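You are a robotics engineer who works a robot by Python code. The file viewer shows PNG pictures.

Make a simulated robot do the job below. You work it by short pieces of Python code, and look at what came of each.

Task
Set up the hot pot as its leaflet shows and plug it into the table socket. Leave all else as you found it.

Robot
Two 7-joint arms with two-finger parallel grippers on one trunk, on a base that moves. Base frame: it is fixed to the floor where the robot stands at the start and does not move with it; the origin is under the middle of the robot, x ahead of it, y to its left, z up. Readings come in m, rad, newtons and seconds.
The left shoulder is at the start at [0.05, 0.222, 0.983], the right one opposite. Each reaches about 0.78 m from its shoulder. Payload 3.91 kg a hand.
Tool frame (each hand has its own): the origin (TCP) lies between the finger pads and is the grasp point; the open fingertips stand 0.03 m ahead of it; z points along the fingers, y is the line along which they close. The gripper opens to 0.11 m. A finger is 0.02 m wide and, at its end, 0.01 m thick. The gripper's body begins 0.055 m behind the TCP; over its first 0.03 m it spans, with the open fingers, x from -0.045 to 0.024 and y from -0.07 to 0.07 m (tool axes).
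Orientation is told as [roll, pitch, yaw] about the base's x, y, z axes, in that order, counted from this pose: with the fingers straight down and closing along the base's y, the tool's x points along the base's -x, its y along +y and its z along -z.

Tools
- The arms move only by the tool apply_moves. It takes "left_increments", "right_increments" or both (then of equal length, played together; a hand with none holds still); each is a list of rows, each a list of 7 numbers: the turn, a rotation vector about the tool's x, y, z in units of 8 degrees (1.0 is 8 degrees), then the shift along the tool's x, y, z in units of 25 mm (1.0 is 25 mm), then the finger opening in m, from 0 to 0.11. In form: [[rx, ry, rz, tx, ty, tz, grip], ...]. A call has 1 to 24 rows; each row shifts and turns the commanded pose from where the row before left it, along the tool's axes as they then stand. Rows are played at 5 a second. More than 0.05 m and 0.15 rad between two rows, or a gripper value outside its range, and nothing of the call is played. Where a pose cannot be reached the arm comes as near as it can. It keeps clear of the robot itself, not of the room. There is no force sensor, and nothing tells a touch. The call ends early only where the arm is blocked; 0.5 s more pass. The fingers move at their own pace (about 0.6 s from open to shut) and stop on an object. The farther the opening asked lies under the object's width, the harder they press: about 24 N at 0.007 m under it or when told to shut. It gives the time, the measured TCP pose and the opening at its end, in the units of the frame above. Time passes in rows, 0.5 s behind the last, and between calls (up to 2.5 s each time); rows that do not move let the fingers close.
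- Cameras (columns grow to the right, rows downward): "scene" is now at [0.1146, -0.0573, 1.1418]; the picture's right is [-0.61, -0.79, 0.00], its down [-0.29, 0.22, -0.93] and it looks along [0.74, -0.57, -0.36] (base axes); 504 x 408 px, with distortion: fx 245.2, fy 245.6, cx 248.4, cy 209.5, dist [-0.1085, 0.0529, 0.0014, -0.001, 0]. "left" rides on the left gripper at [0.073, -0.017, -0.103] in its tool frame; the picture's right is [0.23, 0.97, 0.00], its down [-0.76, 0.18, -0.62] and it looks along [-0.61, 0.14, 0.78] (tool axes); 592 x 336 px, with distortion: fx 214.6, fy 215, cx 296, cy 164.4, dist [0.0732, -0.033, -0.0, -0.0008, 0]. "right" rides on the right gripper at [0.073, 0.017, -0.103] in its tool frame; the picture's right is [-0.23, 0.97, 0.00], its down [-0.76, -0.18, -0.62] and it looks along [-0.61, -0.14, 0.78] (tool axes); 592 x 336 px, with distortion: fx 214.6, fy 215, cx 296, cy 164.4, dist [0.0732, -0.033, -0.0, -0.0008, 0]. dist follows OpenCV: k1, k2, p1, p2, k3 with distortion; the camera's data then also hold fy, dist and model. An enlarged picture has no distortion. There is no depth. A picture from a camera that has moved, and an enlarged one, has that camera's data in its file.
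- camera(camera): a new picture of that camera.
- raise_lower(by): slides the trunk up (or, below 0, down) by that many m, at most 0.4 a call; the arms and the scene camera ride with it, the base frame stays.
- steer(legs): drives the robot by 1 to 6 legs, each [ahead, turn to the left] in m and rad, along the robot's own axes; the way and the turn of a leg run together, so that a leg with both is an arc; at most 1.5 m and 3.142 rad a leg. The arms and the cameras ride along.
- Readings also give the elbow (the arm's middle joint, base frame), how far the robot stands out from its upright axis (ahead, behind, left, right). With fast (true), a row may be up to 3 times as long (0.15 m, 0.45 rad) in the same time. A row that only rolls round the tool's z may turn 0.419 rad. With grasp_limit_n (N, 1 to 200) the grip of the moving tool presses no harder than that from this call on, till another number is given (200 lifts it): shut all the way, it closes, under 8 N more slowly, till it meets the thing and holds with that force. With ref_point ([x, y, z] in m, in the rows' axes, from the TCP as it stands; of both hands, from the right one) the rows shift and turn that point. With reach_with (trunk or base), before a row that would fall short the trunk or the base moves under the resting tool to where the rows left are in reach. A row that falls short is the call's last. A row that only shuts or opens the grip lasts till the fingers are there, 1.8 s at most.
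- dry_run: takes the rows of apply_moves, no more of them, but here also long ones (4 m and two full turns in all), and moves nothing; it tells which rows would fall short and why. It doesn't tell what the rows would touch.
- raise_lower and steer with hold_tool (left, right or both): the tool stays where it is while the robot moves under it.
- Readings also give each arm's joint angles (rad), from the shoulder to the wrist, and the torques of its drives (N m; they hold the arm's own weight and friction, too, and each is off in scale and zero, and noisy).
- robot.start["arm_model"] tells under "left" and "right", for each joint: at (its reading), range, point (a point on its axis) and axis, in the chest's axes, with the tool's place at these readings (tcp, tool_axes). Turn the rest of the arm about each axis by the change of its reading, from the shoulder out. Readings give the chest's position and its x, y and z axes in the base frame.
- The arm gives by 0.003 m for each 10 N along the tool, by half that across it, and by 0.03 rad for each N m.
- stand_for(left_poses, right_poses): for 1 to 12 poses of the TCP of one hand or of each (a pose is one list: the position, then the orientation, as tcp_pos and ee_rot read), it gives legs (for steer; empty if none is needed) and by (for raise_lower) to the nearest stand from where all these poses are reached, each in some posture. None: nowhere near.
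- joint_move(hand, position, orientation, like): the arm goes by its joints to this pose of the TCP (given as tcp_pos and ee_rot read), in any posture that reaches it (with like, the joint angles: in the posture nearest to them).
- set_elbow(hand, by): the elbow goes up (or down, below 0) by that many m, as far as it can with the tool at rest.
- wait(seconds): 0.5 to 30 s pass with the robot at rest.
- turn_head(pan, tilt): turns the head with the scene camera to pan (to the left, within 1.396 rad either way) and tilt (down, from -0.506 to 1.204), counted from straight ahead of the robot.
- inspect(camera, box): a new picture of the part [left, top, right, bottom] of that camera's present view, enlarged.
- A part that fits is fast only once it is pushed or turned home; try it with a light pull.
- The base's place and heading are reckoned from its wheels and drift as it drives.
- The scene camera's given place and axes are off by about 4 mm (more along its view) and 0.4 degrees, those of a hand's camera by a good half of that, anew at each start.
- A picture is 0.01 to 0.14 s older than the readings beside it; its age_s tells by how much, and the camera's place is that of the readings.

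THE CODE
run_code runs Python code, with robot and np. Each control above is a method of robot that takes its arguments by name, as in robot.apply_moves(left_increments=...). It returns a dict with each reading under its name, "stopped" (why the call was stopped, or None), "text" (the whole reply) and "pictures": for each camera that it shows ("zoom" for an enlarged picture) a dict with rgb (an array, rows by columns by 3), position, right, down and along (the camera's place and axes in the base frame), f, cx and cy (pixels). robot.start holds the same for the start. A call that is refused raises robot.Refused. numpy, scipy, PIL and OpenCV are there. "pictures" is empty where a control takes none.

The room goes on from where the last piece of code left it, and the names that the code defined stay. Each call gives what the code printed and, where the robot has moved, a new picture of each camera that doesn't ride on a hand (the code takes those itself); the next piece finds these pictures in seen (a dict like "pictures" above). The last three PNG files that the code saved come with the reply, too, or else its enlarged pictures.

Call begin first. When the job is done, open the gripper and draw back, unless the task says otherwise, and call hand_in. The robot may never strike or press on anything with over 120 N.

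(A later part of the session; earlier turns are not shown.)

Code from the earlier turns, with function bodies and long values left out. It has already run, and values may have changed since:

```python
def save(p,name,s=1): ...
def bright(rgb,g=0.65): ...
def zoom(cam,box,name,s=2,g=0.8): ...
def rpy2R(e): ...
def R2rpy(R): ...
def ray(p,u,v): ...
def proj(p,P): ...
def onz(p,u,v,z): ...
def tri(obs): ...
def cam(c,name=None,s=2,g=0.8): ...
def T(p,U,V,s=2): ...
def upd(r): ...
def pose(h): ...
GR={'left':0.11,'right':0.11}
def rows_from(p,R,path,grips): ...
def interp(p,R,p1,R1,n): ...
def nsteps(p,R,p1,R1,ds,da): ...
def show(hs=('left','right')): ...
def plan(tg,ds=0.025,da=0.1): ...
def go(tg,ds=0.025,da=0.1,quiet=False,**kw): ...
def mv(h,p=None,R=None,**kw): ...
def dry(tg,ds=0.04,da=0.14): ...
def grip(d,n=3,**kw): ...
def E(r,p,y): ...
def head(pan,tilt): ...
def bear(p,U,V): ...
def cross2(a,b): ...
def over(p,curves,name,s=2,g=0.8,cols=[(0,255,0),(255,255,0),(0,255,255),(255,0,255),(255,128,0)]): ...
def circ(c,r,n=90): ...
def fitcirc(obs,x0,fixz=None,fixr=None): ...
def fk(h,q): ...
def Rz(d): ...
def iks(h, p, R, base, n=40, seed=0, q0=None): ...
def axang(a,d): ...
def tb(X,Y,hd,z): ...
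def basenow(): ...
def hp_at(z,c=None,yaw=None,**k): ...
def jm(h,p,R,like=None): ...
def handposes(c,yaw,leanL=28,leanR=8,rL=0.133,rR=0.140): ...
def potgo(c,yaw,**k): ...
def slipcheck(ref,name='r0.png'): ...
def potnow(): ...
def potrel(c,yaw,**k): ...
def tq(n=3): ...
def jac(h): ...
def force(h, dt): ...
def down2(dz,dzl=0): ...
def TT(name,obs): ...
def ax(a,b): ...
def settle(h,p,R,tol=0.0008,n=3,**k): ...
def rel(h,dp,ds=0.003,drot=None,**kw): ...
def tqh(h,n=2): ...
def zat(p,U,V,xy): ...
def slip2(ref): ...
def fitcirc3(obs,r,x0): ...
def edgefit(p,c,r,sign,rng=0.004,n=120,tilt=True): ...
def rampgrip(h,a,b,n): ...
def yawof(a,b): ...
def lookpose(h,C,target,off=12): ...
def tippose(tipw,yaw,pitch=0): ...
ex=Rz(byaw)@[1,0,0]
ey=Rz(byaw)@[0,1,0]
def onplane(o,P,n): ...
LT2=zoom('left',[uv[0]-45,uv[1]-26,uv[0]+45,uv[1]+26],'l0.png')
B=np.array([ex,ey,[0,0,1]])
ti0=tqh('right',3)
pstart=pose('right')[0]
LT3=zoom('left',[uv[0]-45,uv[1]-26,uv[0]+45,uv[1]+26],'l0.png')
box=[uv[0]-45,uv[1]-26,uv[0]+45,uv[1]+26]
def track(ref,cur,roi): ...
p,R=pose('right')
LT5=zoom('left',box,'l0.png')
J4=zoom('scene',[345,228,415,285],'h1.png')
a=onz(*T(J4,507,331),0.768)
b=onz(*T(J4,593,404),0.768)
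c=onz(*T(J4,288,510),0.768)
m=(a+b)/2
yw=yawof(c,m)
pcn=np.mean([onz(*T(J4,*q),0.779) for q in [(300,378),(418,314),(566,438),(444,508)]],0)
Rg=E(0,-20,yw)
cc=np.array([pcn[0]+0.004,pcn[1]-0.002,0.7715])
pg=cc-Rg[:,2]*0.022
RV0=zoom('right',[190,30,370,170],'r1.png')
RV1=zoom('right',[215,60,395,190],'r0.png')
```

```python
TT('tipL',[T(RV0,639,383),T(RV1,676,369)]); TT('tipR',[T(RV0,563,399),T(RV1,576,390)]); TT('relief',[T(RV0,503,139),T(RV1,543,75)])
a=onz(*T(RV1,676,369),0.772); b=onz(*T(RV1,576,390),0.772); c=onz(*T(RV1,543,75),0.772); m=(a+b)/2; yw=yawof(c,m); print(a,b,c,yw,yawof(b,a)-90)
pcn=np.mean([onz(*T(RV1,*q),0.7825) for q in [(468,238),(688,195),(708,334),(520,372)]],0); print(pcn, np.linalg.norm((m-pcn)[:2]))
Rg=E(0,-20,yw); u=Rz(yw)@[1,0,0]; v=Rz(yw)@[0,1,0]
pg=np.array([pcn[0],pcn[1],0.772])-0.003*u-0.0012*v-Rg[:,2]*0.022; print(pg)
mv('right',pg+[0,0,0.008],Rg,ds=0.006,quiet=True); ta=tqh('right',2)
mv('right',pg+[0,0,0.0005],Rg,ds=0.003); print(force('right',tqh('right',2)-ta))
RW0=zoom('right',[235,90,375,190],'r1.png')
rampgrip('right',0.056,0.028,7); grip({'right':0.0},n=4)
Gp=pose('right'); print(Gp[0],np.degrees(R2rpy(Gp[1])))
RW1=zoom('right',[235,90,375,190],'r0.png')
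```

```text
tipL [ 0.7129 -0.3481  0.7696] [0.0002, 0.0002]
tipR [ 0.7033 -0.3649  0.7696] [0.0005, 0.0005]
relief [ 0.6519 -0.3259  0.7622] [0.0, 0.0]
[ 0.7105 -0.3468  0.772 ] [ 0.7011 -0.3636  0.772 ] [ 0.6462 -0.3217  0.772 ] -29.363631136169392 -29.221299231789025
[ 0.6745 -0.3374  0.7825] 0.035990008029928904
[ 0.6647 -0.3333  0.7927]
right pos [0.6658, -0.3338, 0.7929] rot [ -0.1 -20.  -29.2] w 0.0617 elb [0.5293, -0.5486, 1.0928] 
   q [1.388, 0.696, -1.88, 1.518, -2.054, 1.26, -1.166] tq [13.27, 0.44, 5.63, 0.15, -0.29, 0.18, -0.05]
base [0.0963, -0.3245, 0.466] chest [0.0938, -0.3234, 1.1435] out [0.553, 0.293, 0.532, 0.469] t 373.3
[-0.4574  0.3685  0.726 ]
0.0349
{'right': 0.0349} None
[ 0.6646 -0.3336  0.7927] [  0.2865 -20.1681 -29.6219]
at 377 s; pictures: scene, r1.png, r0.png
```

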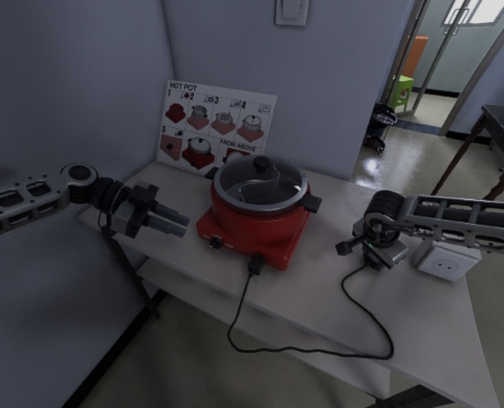

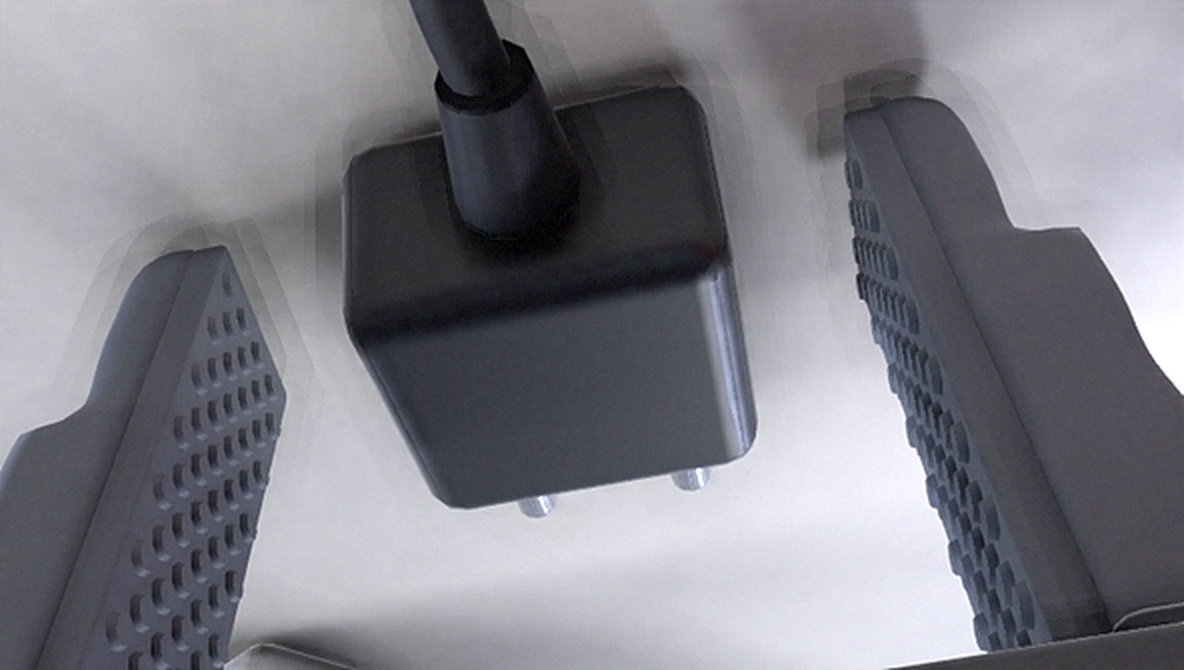

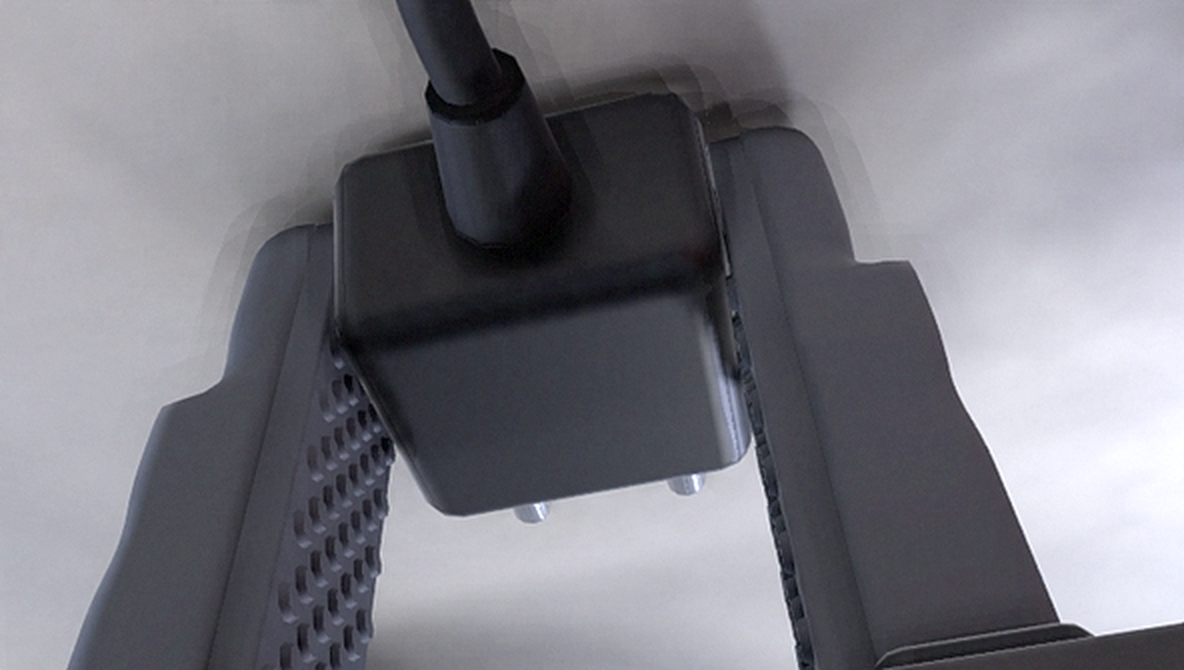

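```python
ptT=Gp[1].T@(np.array([0.7063,-0.3555,0.7715])-Gp[0])
def plugpose(tipw,yaw):
    R=Rz(yaw+29.4)@Gp[1]; return np.array(tipw)-R@ptT,R
sk=np.array([0.706,-0.483,0.811]); syaw=6.0; ex=Rz(syaw)@[1,0,0]; ey=Rz(syaw)@[0,1,0]; B=np.array([ex,ey,[0,0,1]])
rel('right',[-0.01,0.003,0.045],ds=0.006)
P1=plugpose(sk-0.06*ex+0.06*ey+[0,0,0.025],syaw); P2=plugpose(sk-0.04*ex,syaw)
dry({'right':P1}); dry({'right':P2})
mv('right',*P1,ds=0.012,da=0.08,quiet=True)
RX0=zoom('right',[150,70,370,200],'r1.png')
mv('right',*P2,ds=0.008)
pL,RL_=lookpose('left',np.array([0.52,-0.19,0.925]),sk-0.02*ex); print(pL,np.degrees(R2rpy(RL_)))
mv('left',[0.42,0.03,1.03],None,quiet=True)
dry({'left':(pL+[-0.05,0,0.1],RL_)}); dry({'left':(pL,RL_)})
RX1=zoom('right',[235,100,375,200],'r0.png')
```

```text
every row is in reach
every row is in reach
right pos [0.617, -0.4945, 0.833] rot [  0.2 -20.1   5.9] w 0.0349 elb [0.4243, -0.7344, 1.1303] 
   q [1.478, 1.419, -1.955, 2.039, -2.169, 0.998, -1.937] tq [6.53, 0.42, 5.36, 1.01, -0.35, -0.09, -0.05]
base [0.0963, -0.3245, 0.466] chest [0.0939, -0.3234, 1.1435] out [0.517, 0.293, 0.532, 0.577] t 384.3
[ 0.5965 -0.2913  0.9354] [  0.     -59.3942 -60.6244]
every row is in reach
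every row is in reach
at 386 s; pictures: scene, r1.png, r0.png
```

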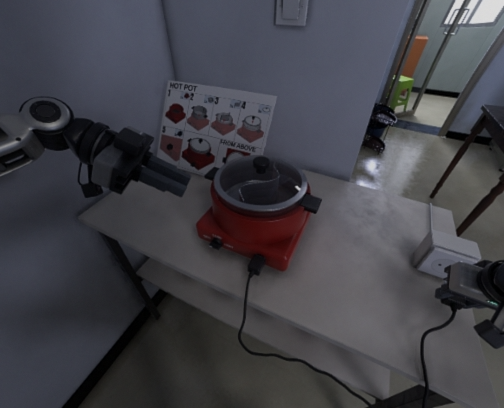

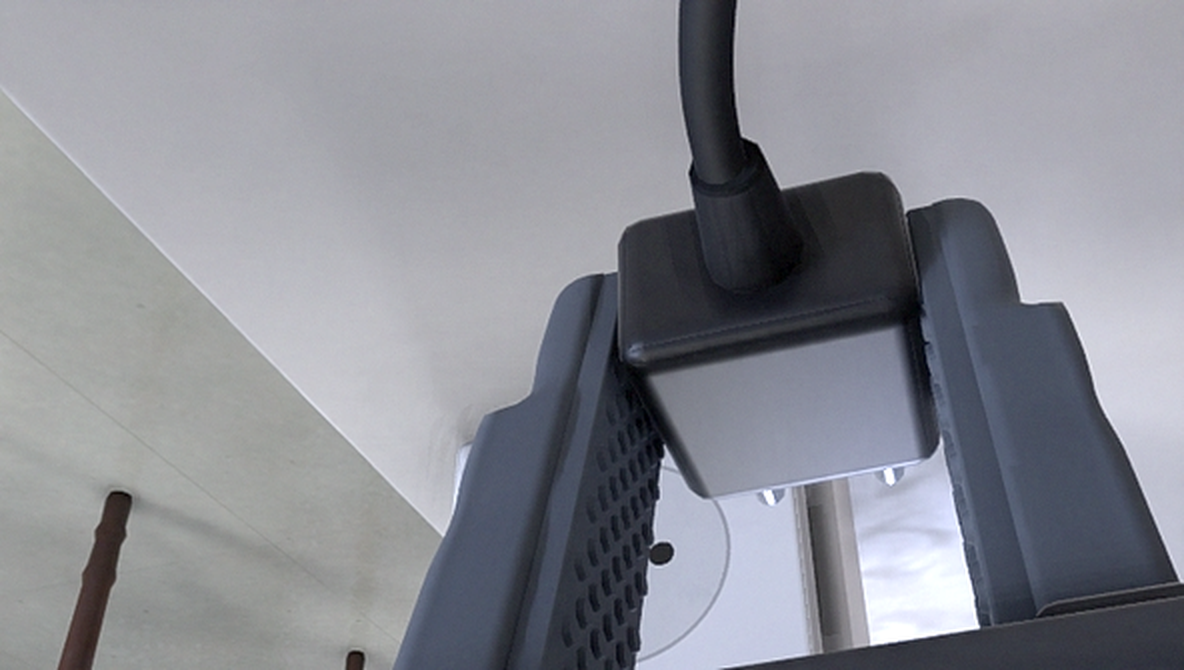

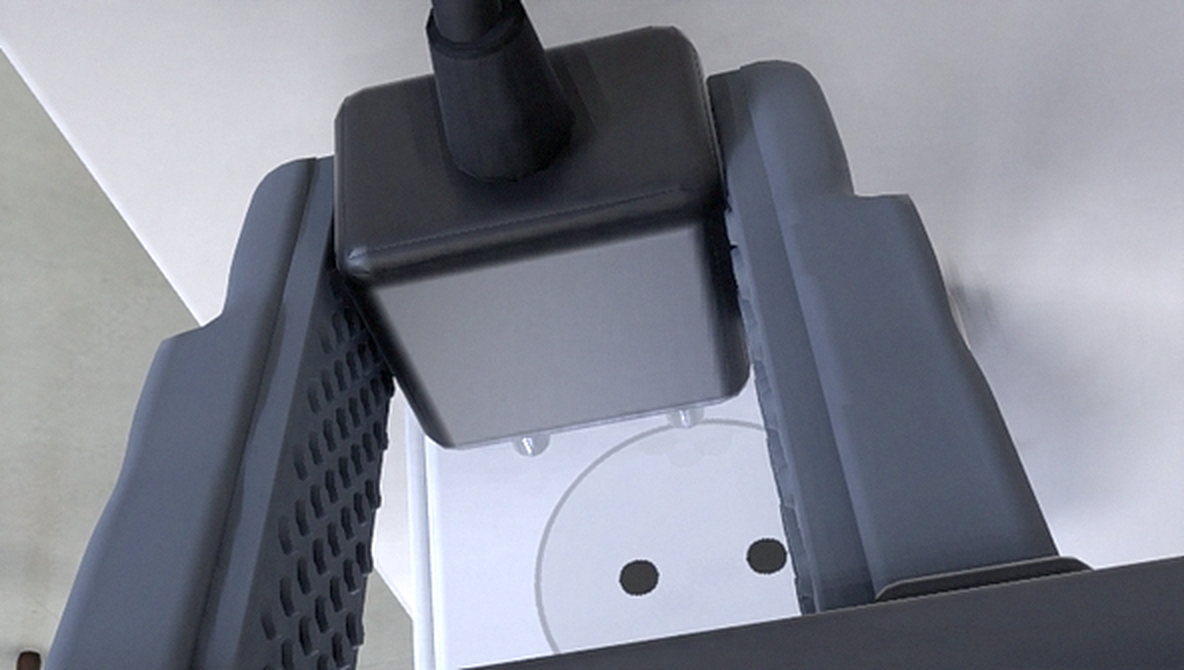

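```python
mv('left',[0.50,-0.24,1.04],RL_,quiet=True)
mv('left',pL+[-0.01,0.0,0.005],RL_,ds=0.012)
LX=cam('left'); uv=proj(LX,sk-0.02*ex)[0]; print(uv); box=[uv[0]-50,uv[1]-28,uv[0]+50,uv[1]+28]
LX1=zoom('left',box,'l0.png')
RX1=zoom('right',[250,140,360,200],'r0.png')
```

```text
left pos [0.5867, -0.2901, 0.9384] rot [  0.3 -59.5 -61. ] w 0.0206 elb [0.283, 0.0397, 1.0476] 
   q [1.23, 0.115, -1.473, 1.353, 1.703, -0.586, -0.562] tq [12.92, -1.18, 5.28, 2.96, 0.08, 0.86, 0.09]
base [0.0963, -0.3245, 0.466] chest [0.0943, -0.3234, 1.146] out [0.509, 0.293, 0.296, 0.577] t 391.6
[288.1841  53.7742]
at 392 s; pictures: scene, l0.png, r0.png
```

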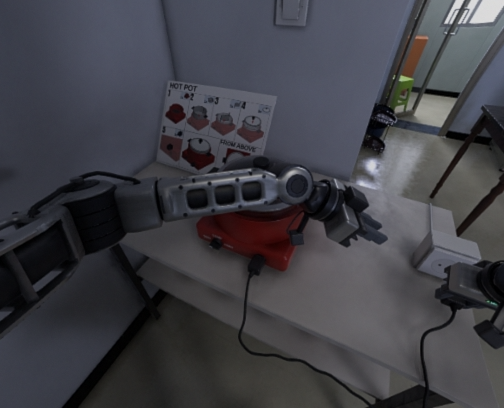

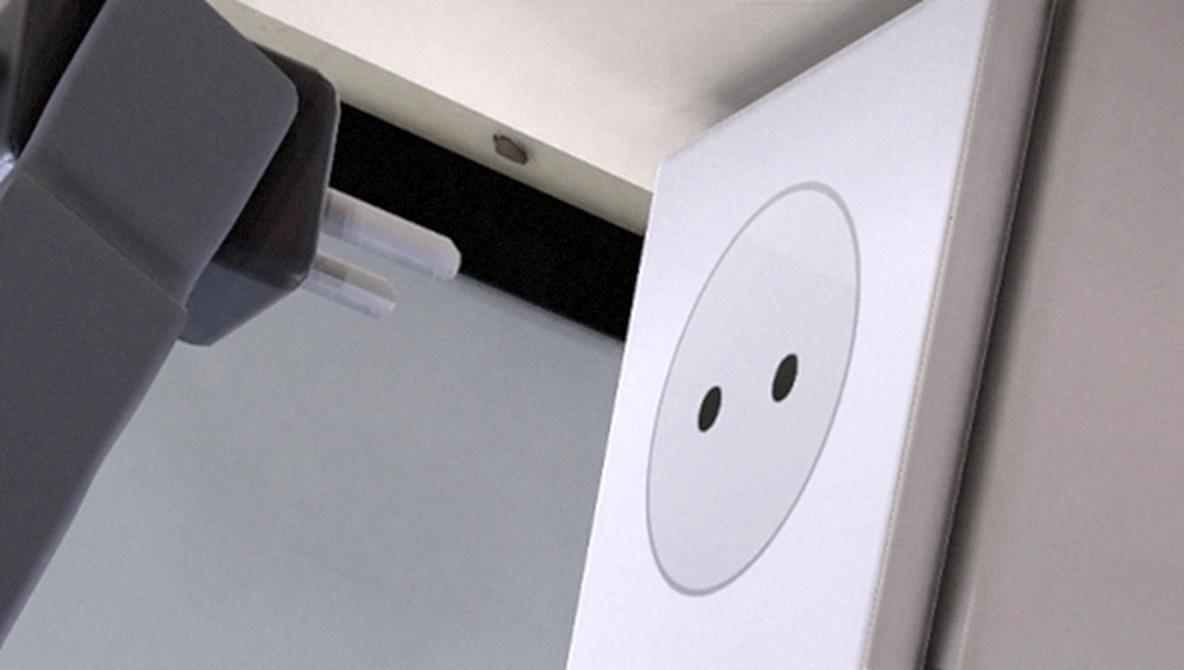

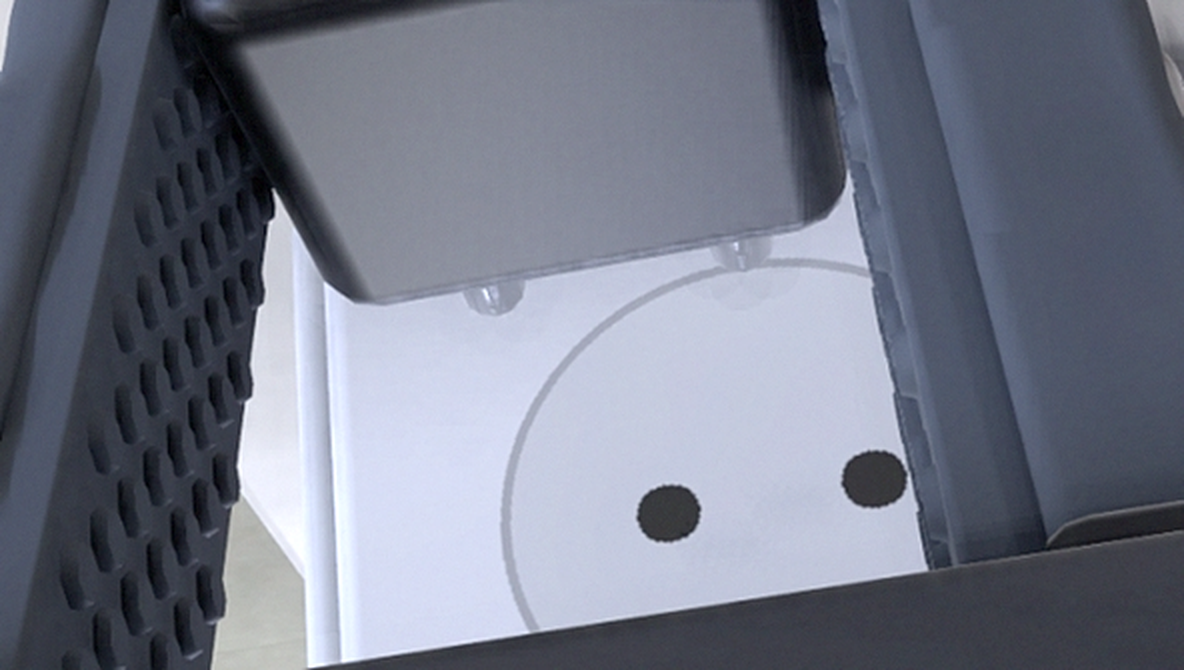

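```python
def plugmeas(R_,L_,hl,hr,tl,tr):
    HL=TT('hole L',[T(R_,*hl[0]),T(L_,*hl[1])]); HR=TT('hole R',[T(R_,*hr[0]),T(L_,*hr[1])])
    TL=TT('tip L',[T(R_,*tl[0]),T(L_,*tl[1])]); TR=TT('tip R',[T(R_,*tr[0]),T(L_,*tr[1])])
    print('offL',B@(HL-TL)*1000,'offR',B@(HR-TR)*1000,'holes',B@(HL-HR)*1000,'pins',B@(TL-TR)*1000); return HL,HR,TL,TR
HL,HR,TL,TR=plugmeas(RX1,LX1,[(874,479),(785,377)],[(669,513),(710,409)],[(743,252),(455,262)],[(495,298),(391,300)])
a=onplane(T(LX1,327,211),TL,ey); b=onplane(T(LX1,440,255),TL,ey); d=b-a; print('pin pitch up',np.degrees(np.arctan2(d[2],d@ex)))
print('face yaw',yawof(onz(*T(LX1,920,2),0.766),onz(*T(LX1,668,158),0.766))+90, 'from holes',yawof(HL,HR)+90)
p,R=pose('right'); print('pin yaw',np.degrees(R2rpy(R)))
print('left-only holes',yawof(onz(*T(LX1,785,377),HL[2]),onz(*T(LX1,710,409),HL[2]))+90,'pins',yawof(onz(*T(LX1,455,262),TL[2]),onz(*T(LX1,391,300),TL[2]))+90)
```

```text
hole L [ 0.7039 -0.468   0.812 ] [0.0, 0.0]
hole R [ 0.7059 -0.4866  0.8121] [0.0001, 0.0001]
tip L [ 0.6621 -0.479   0.8122] [0.0, 0.0]
tip R [ 0.6641 -0.498   0.8123] [0.0, 0.0]
offL [42.7169  6.6122 -0.1711] offR [42.7718  6.9363 -0.1208] holes [-0.0216 18.746  -0.0868] pins [ 0.0334 19.07   -0.0365]
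pin pitch up -1.5377352074931956
face yaw 7.119113165657467 from holes 6.065918189628803
pin yaw [  0.1719 -20.1108   5.9015]
left-only holes 7.072926120382121 pins 5.903766332420133
at 392 s; pictures: none, as the robot has not moved
```

```python
syaw=6.3; d=0.0375*ex+0.0068*ey+[0,0,-0.00015]
ex=Rz(syaw)@[1,0,0]; ey=Rz(syaw)@[0,1,0]; B=np.array([ex,ey,[0,0,1]])
rel('right',d,ds=0.005)
uv=proj(LX,HL-0.008*ex)[0]; box=[uv[0]-45,uv[1]-25,uv[0]+45,uv[1]+25]
LX2=zoom('left',box,'l0.png')
RX2=zoom('right',[250,140,360,200],'r0.png')
```

```text
at 394 s; pictures: scene, l0.png, r0.png
```

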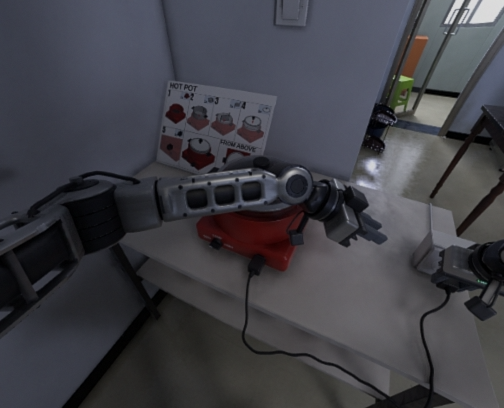

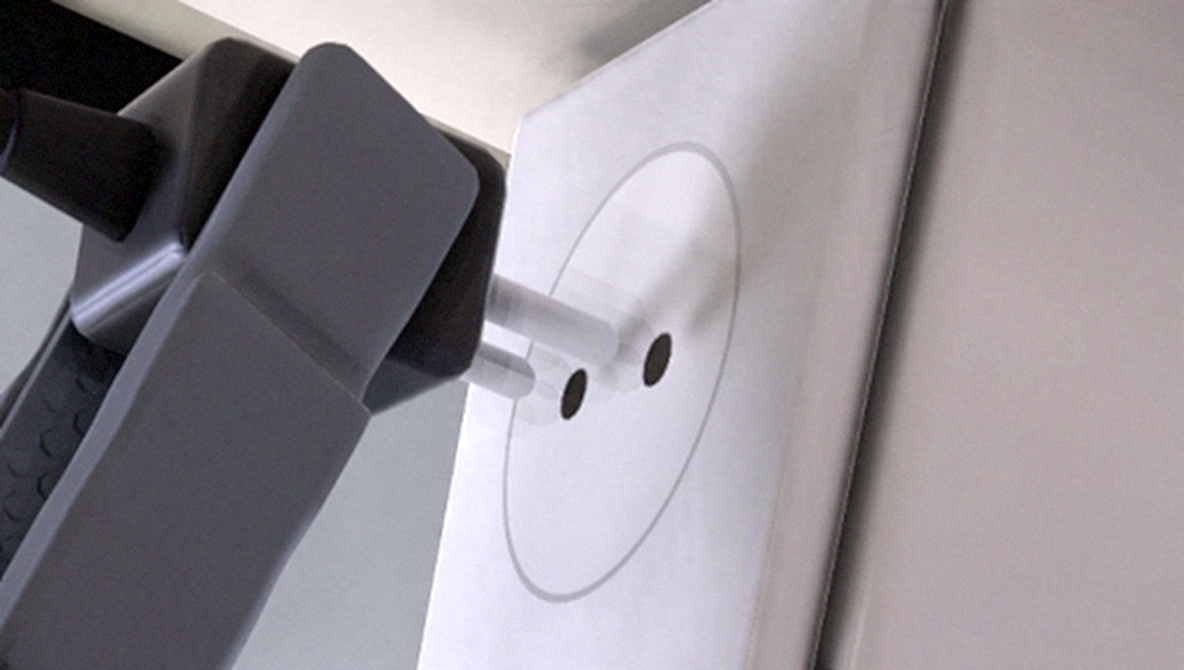

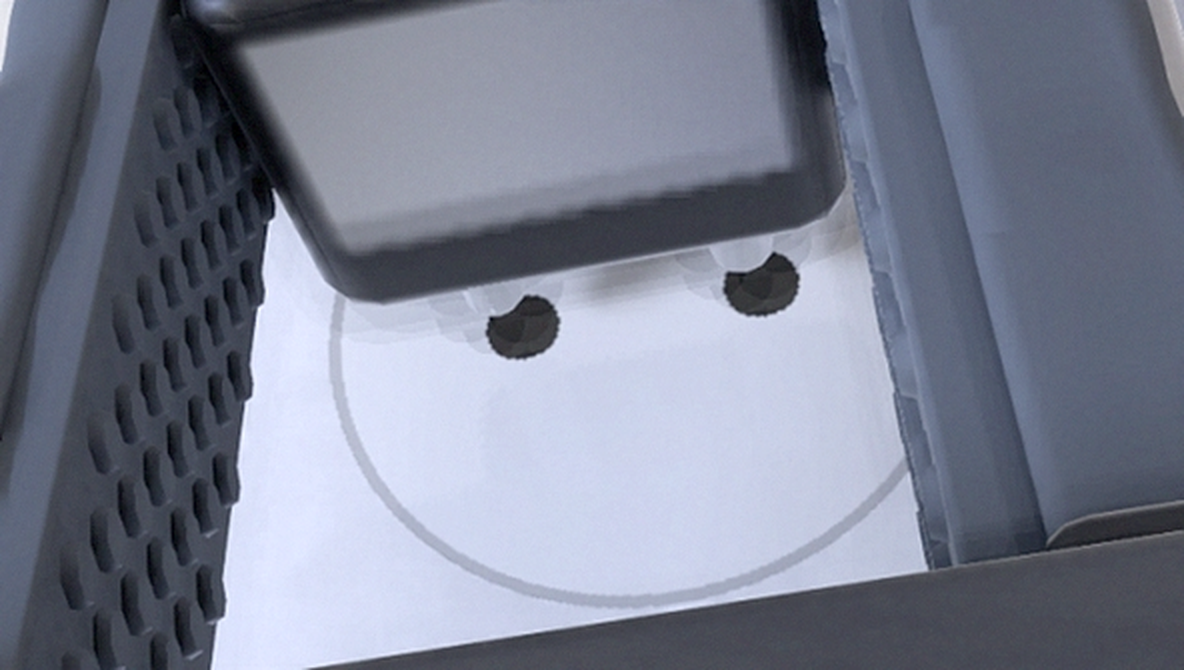

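```python
HL,HR,TL,TR=plugmeas(RX2,LX2,[(762,283),(657,359)],[(523,326),(574,393)],[(743,252),(611,347)],[(495,298),(529,383)])
off=B@((HL+HR-TL-TR)/2)
rel('right',0.002*ex+off[1]*ey+[0,0,off[2]],ds=0.002); ti0=tqh('right',3); pstart=pose('right')[0]
LX3=zoom('left',box,'l1.png')
for k in range(4):
    rel('right',0.002*ex,ds=0.002); f=B@force('right',tqh('right',2)-ti0); print(B@(pose('right')[0]-pstart)*1000,f)
    if f[0]>5: break
LX4=zoom('left',box,'l0.png')
RX3=zoom('right',[250,140,360,200],'r0.png')
```

```text
hole L [ 0.7037 -0.4681  0.8114] [0.0007, 0.0007]
hole R [ 0.7058 -0.4869  0.8113] [0.0007, 0.0007]
tip L [ 0.6982 -0.4696  0.8118] [0.0007, 0.0007]
tip R [ 0.7004 -0.4886  0.8118] [0.0008, 0.0008]
offL [ 5.5861  0.798  -0.4168] offR [ 5.5378  1.034  -0.4759] holes [-0.0153 18.9086  0.0504] pins [-0.0636 19.1447 -0.0086]
[3.6222 0.0025 1.1   ] [-0.1617  0.2372 -0.1225]
[ 4.2405  0.1355 -0.3   ] [-0.0918  0.4373  0.6061]
[ 6.4943 -1.3206 -2.1   ] [0.75   3.1585 0.8082]
[ 8.1279 -0.1931  0.    ] [1.8927 3.0476 1.449 ]
at 402 s; pictures: scene, l1.png, l0.png, r0.png
```

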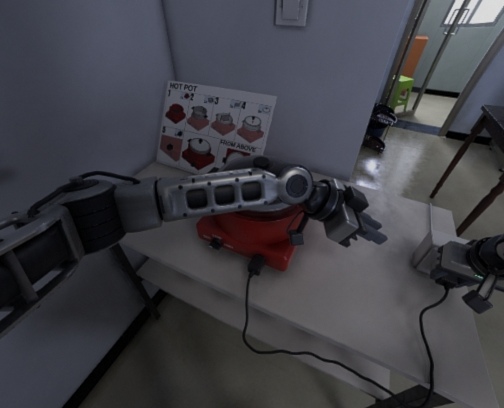

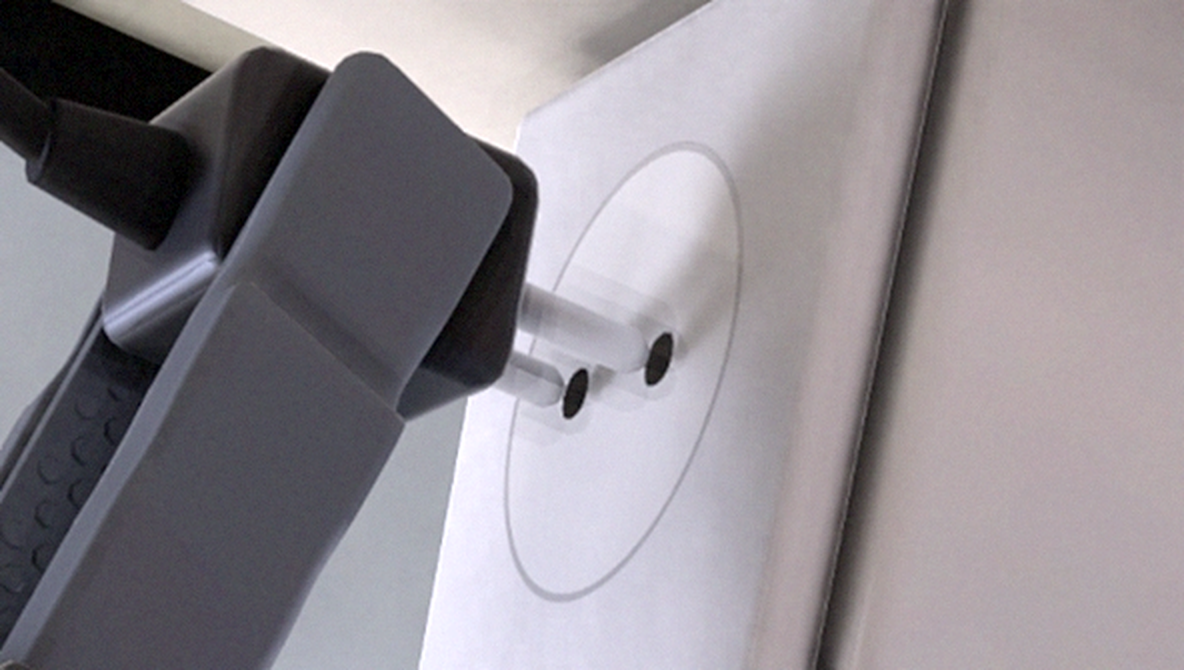

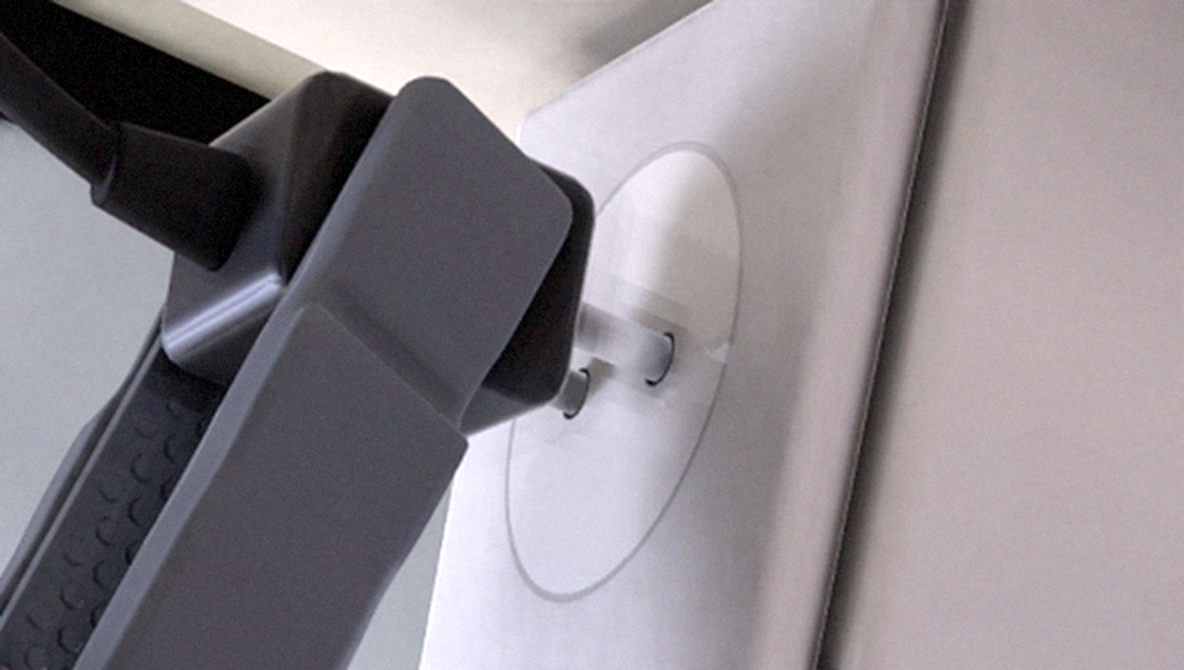

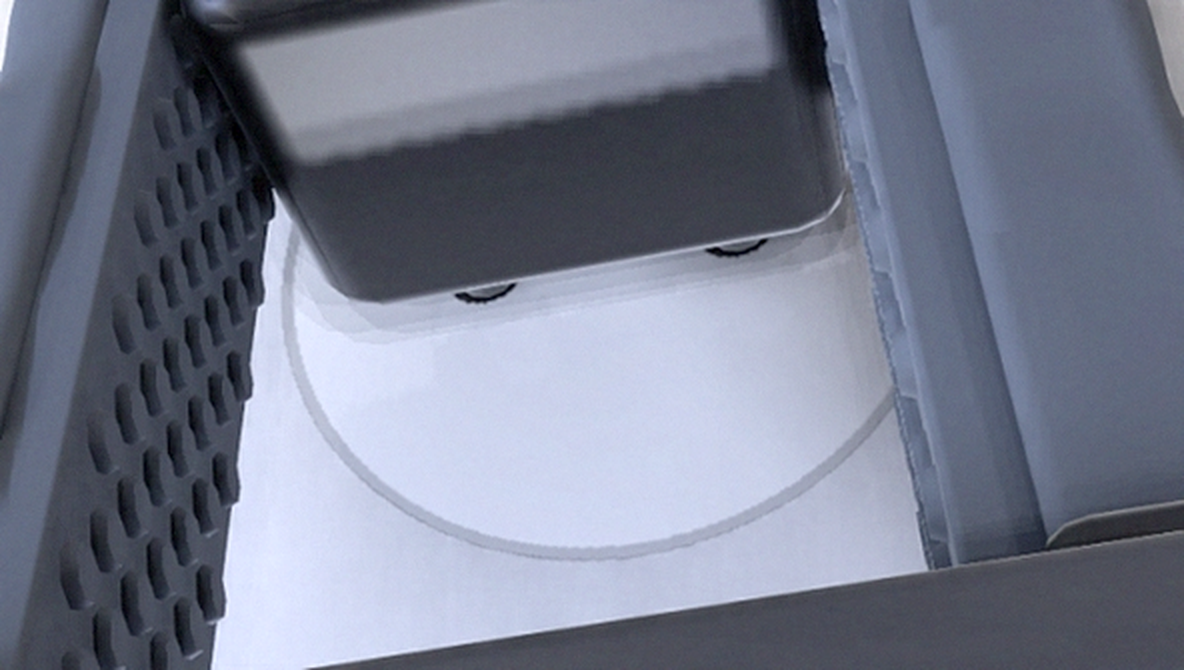

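```python
for k in range(14):
    lat=-np.clip(f[1],-4,4)*0.00012*ey-np.array([0,0,np.clip(f[2],-4,4)*0.00012])
    rel('right',0.002*ex+lat,ds=0.003); f=B@force('right',tqh('right',2)-ti0)
    LX5=zoom('left',box,'l0.png'); tr=track(LX4,LX5,(390,5,490,200)); tc=track(LX4,LX5,(45,30,170,150))
    print(B@(pose('right')[0]-pstart)*1000,f,tr,tc)
    if f[0]>24 or tr[0]>12: break
RX3=zoom('right',[235,100,375,200],'r0.png')
```

```text
[ 8.5926 -1.4517 -1.2   ] [3.1627 1.9323 0.0486] (0, 2, 1.0) (4, 1, 1.0)
[ 9.0128 -2.2023 -1.4   ] [ 5.2355  2.2077 -0.0929] (1, 0, 0.99) (8, 2, 1.0)
[11.7507 -1.0961 -1.4   ] [ 4.8901  1.4878 -0.0469] (0, 4, 0.99) (18, 7, 0.99)
[13.2197 -1.4595 -2.    ] [ 5.0735  1.7082 -0.1776] (0, 4, 0.99) (28, 11, 0.98)
[16.0028 -1.7667 -1.3   ] [ 6.8777  1.8414 -0.0136] (0, 6, 0.99) (35, 13, 0.96)
[16.7199 -0.7392 -0.4   ] [9.1864 0.398  0.7059] (0, 6, 0.99) (37, 15, 0.97)
[17.4815 -0.2196 -0.6   ] [12.4974  1.7525 -1.0464] (1, 9, 0.99) (42, 16, 0.96)
[18.6974 -1.9636 -0.6   ] [15.57    0.6727 -1.947 ] (1, 10, 0.99) (45, 17, 0.97)
[19.0841 -2.1069 -0.4   ] [18.519   0.5919 -0.5791] (2, 7, 0.99) (46, 19, 0.97)
[21.6122 -1.0781 -0.5   ] [14.0458  0.2734  0.7891] (0, 12, 0.99) (61, 25, 0.97)
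[21.7006 -1.1885 -0.5   ] [17.2222 -0.8561  0.0185] (0, 15, 0.99) (62, 25, 0.97)
[21.7116 -1.0891 -0.4   ] [20.842   0.4846 -0.0172] (2, 11, 0.99) (63, 25, 0.97)
[22.9818 -1.4305 -1.1   ] [25.9736 -0.495  -0.3614] (7, 17, 0.99) (69, 30, 0.89)
at 421 s; pictures: scene, l0.png, r0.png
```

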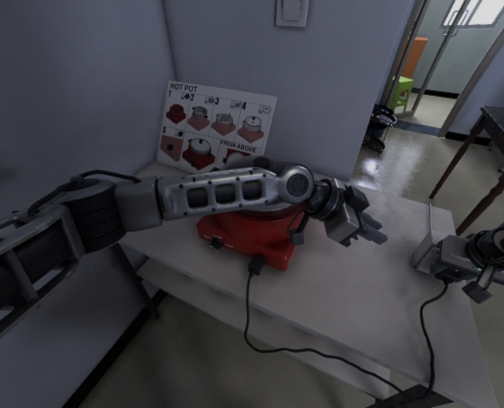

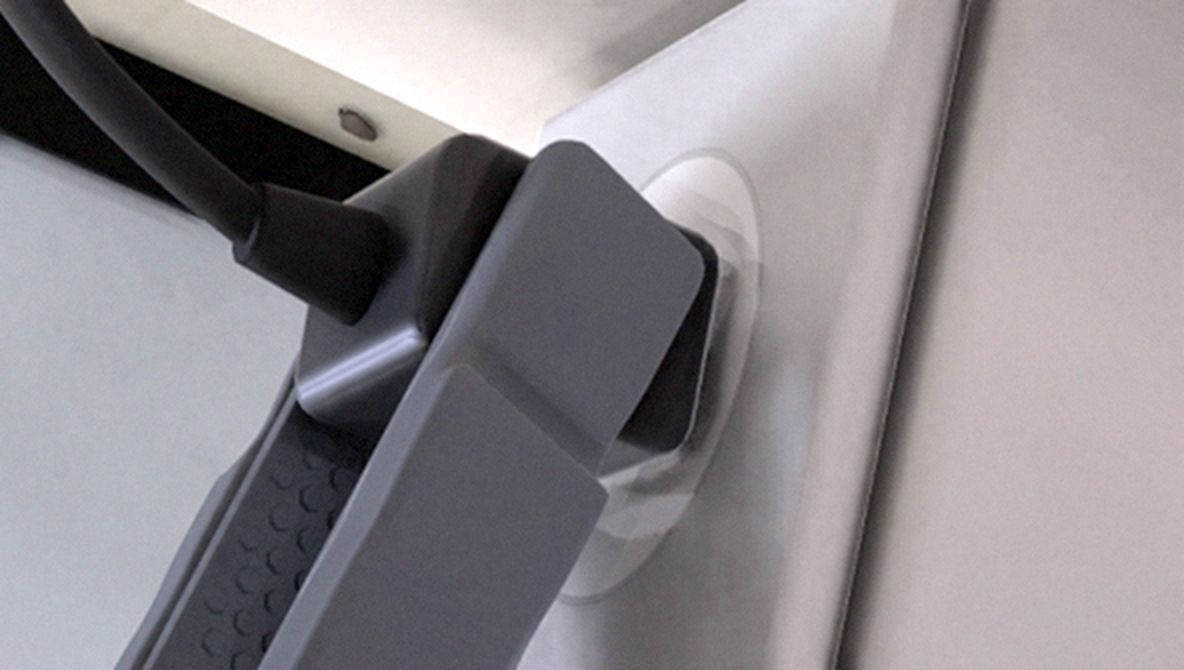

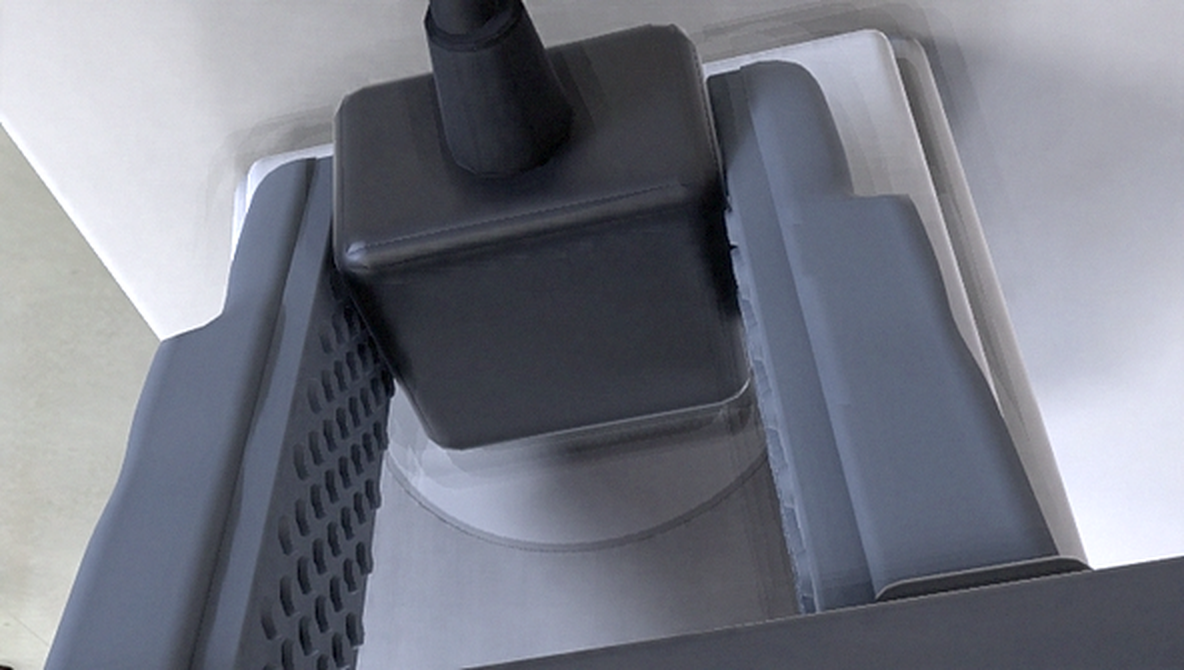

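```python
for k in range(14):
    rel('right',-(0.003 if f[0]>9 else 0.0012)*ex,ds=0.002); f=B@force('right',tqh('right',2)-ti0)
    LX6=zoom('left',box,'l1.png'); print(B@(pose('right')[0]-pstart)*1000,f,track(LX4,LX6,(390,5,490,200)),track(LX4,LX6,(45,30,170,150)))
    if f[0]<-1.8: break
rel('right',0.002*ex,ds=0.002); print(B@force('right',tqh('right',2)-ti0))
rampgrip('right',0.029,0.06,9)
p,R=pose('right'); mv('right',p-R[:,2]*0.03+[0,0,0.02],ds=0.006,quiet=True)
p,R=pose('right'); mv('right',p+[-0.02,0,0.04],ds=0.012)
LX7=zoom('left',box,'l0.png')
RY=zoom('right',[215,30,395,170],'r0.png')
```

```text
[22.9818 -1.4305 -1.2   ] [18.636  -0.5009  1.8361] (3, 22, 0.99) (66, 33, 0.91)
[22.8714 -1.519  -1.4   ] [12.2729 -1.3474  2.5555] (2, 20, 0.99) (65, 33, 0.91)
[22.8714 -1.519  -1.5   ] [ 7.9725 -1.5151  3.3135] (0, 24, 0.99) (63, 33, 0.91)
[23.1148 -2.0489 -1.5   ] [ 5.1834 -0.7614  3.9701] (0, 22, 0.99) (63, 33, 0.9)
[23.1148 -2.0489 -1.6   ] [ 1.1622 -1.795   5.8216] (-1, 21, 0.99) (62, 33, 0.9)
[23.1148 -2.0489 -1.6   ] [ 1.172  -2.3738  6.9745] (-1, 19, 0.99) (61, 34, 0.91)
[23.0154 -2.0379 -1.7   ] [-1.8112 -1.3456  6.0862] (-1, 19, 0.99) (61, 34, 0.91)
[ 2.9488 -1.5447  5.85  ]
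0.0603
right pos [0.6488, -0.4827, 0.9203] rot [  0.3 -20.2   5.6] w 0.0603 elb [0.4279, -0.7281, 1.1468] 
   q [1.662, 1.414, -1.838, 2.011, -1.941, 1.21, -2.094] tq [6.78, -1.41, 5.65, 0.15, -0.34, -0.29, 0.02]
base [0.0932, -0.3231, 0.461] chest [0.0951, -0.3224, 1.1473] out [0.509, 0.293, 0.296, 0.576] t 438.8
at 439 s; pictures: scene, l1.png, l0.png, r0.png
```

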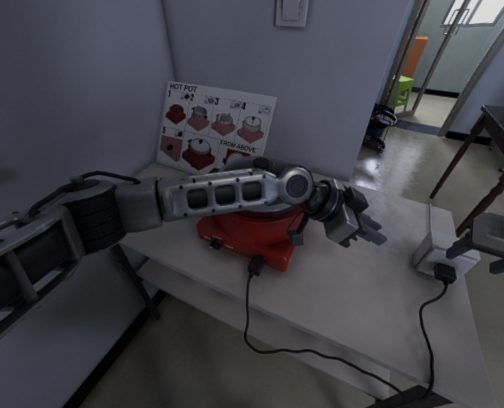

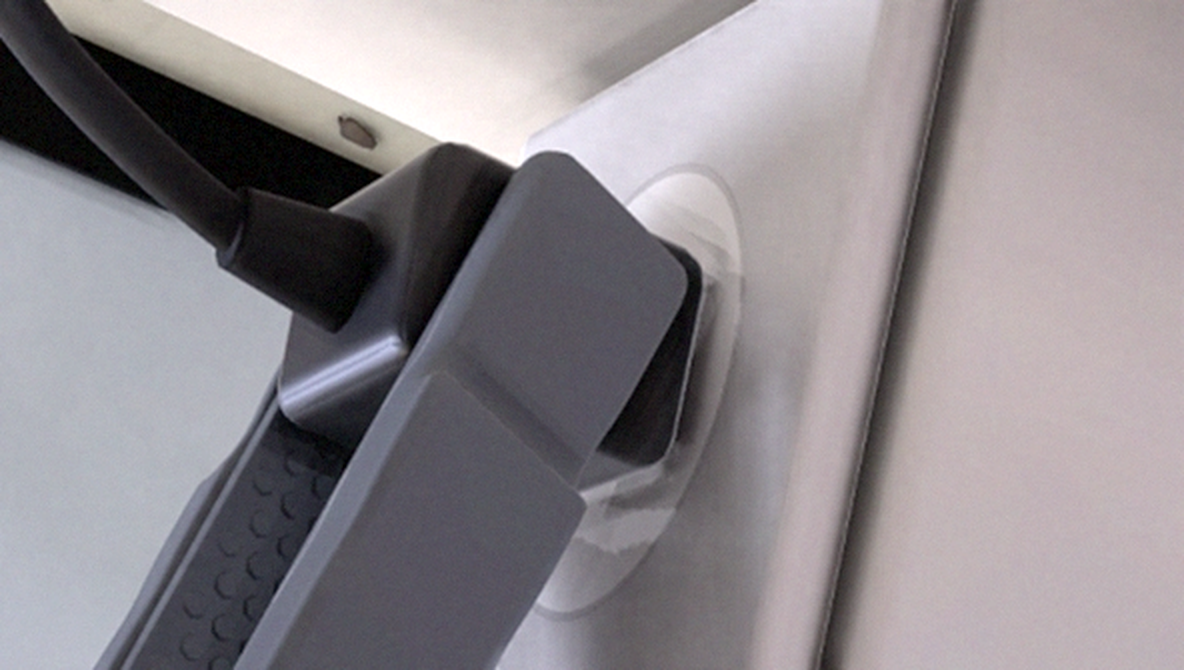

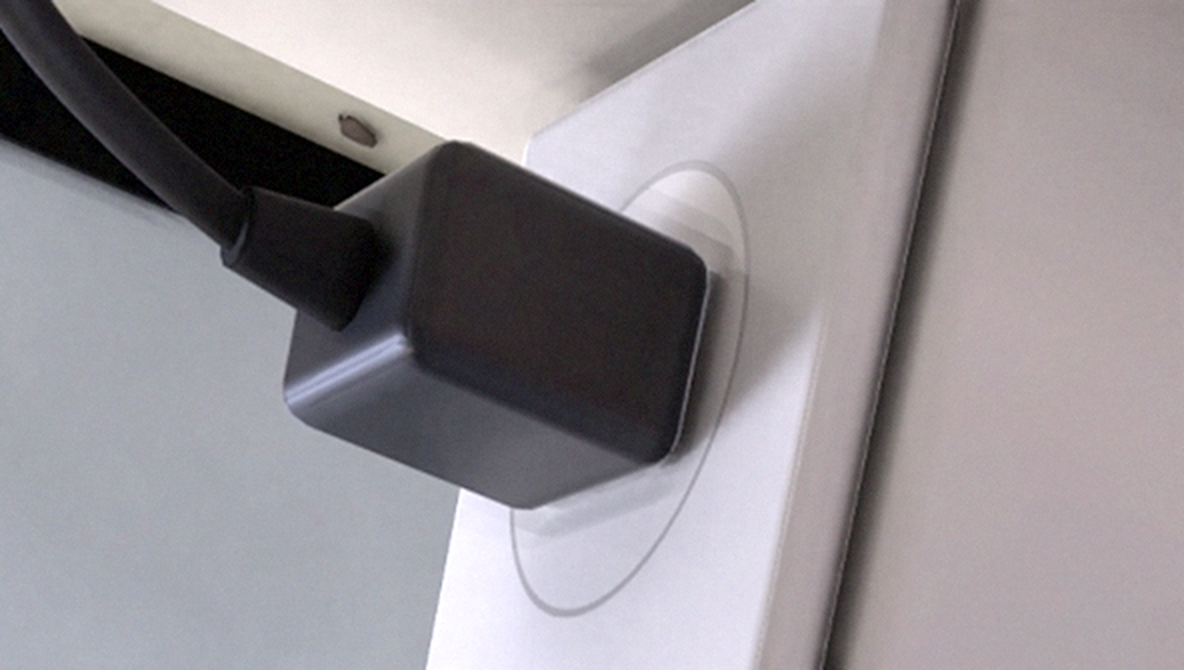

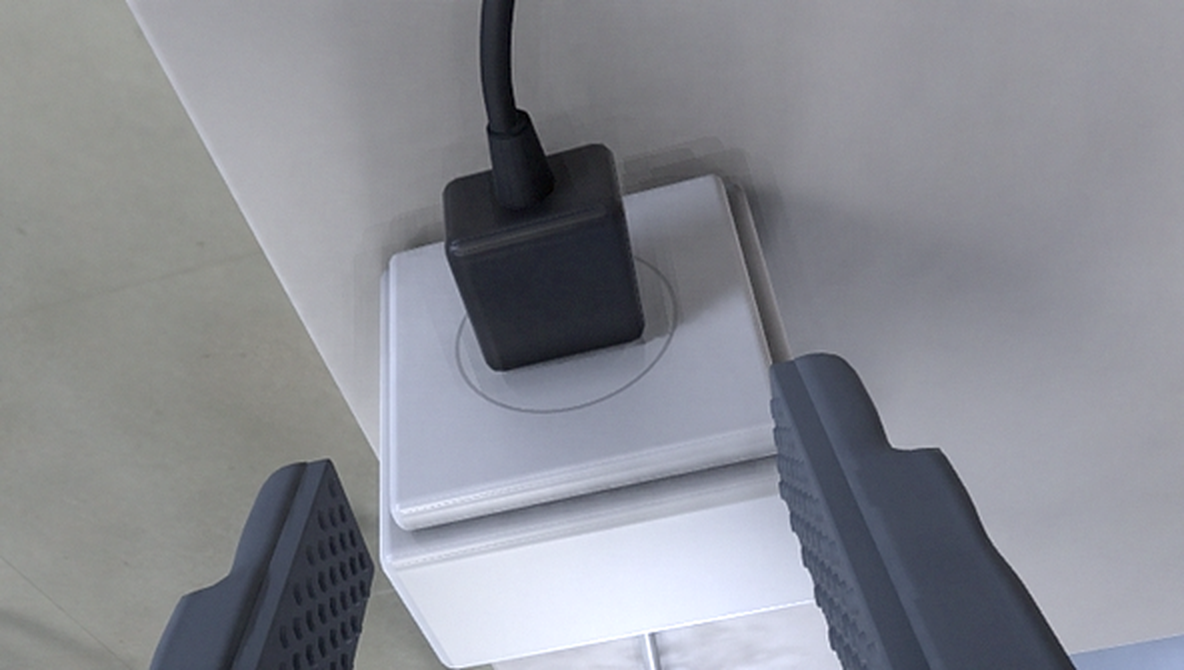

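```python
mv('left',[0.50,-0.24,1.05],None,quiet=True)
mv('left',[0.38,-0.05,1.08],E(0,-25,-40),quiet=True)
face=(HL+HR)/2
Rv=E(0,15,6.3); C=face+[0,0,0.22]-0.001*ex
pv=C-Rv@[0.073,0.017,-0.103]; print(pv)
mv('right',[0.66,-0.48,0.98],E(0,-10,6.3),quiet=True)
dry({'right':(pv,Rv)})
mv('right',pv,Rv,ds=0.015)
RZ=cam('right'); uv=proj(RZ,face)[0]; print(uv,B@(RZ['position']-face))
RZ5=zoom('right',[uv[0]-50,max(0,uv[1]-35),uv[0]+50,max(0,uv[1]-35)+57],'r0.png')
```

```text
[ 0.7492 -0.4897  0.913 ]
every row is in reach
right pos [0.7494, -0.4891, 0.9095] rot [ 0.1 15.2  6.2] w 0.0603 elb [0.5282, -0.5697, 1.1382] 
   q [1.531, 0.777, -1.751, 0.705, -1.36, 1.672, -2.869] tq [13.73, 0.11, 3.77, -0.83, 0.06, 0.29, -0.07]
base [0.0932, -0.3231, 0.461] chest [0.0926, -0.323, 1.1478] out [0.602, 0.293, 0.509, 0.513] t 446.4
[308.9948  68.6679] [0.0005 0.0013 0.2173]
at 446 s; pictures: scene, r0.png
```

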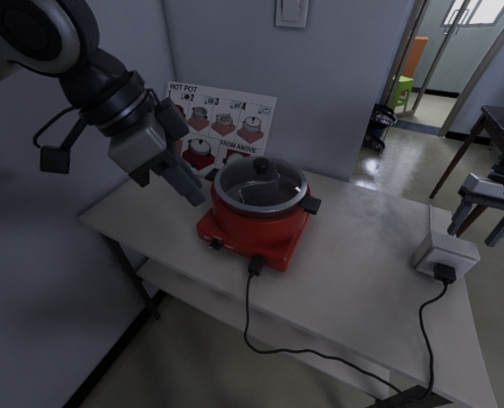

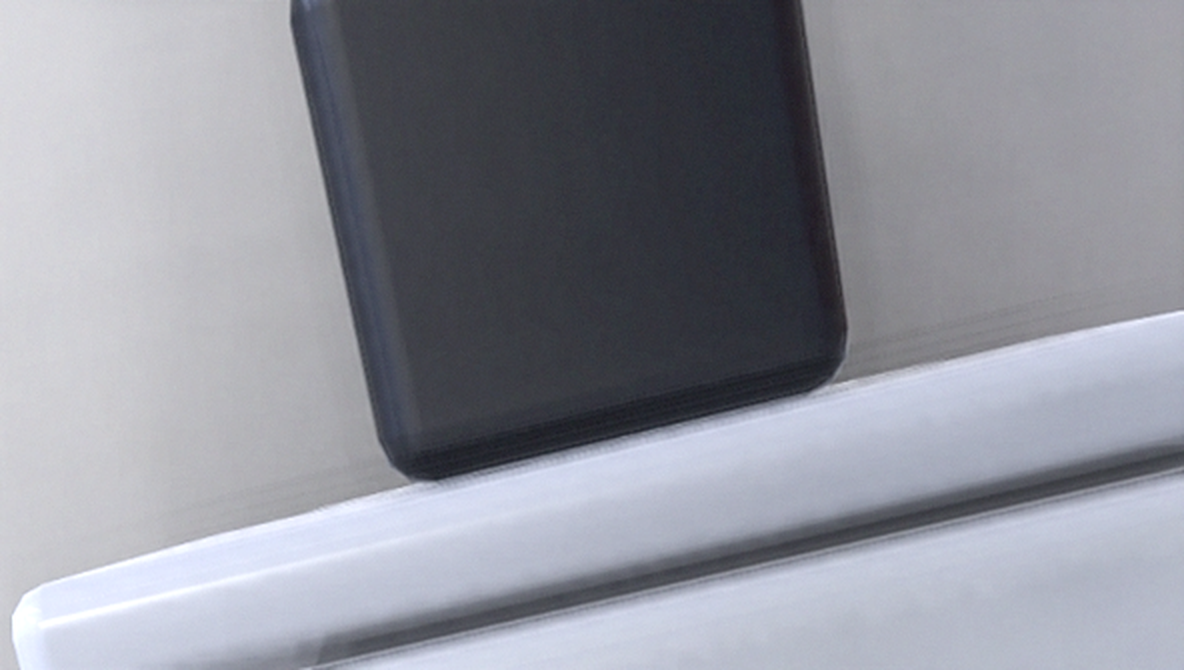

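```python
GR['right']=0.06
mv('right',[0.70,-0.50,1.02],E(0,0,0),quiet=True)
mv('right',[0.58,-0.58,1.08],E(0,-10,-15),quiet=True)
mv('left',[0.33,0.02,1.15],E(0,-15,-20))
head(-0.3,0.85)
K0=cam('scene','k0.png')
uv=proj(K0,[0.56,-0.05,0.87])[0]
K1=zoom('scene',[uv[0]-80,uv[1]-75,uv[0]+80,uv[1]+70],'h1.png')
```

```text
left pos [0.3278, 0.0205, 1.1508] rot [  0.1 -15.2 -19.8] w 0.0206 elb [0.0612, 0.1879, 1.2216] 
   q [2.039, 1.042, -1.412, 2.053, 1.986, -1.688, 0.295] tq [8.45, -2.8, 3.83, -2.3, -0.18, 0.2, 0.07]
base [0.0932, -0.3231, 0.461] chest [0.0951, -0.3223, 1.1424] out [0.409, 0.293, 0.533, 0.579] t 451.1
at 452 s; pictures: scene, k0.png, h1.png
```

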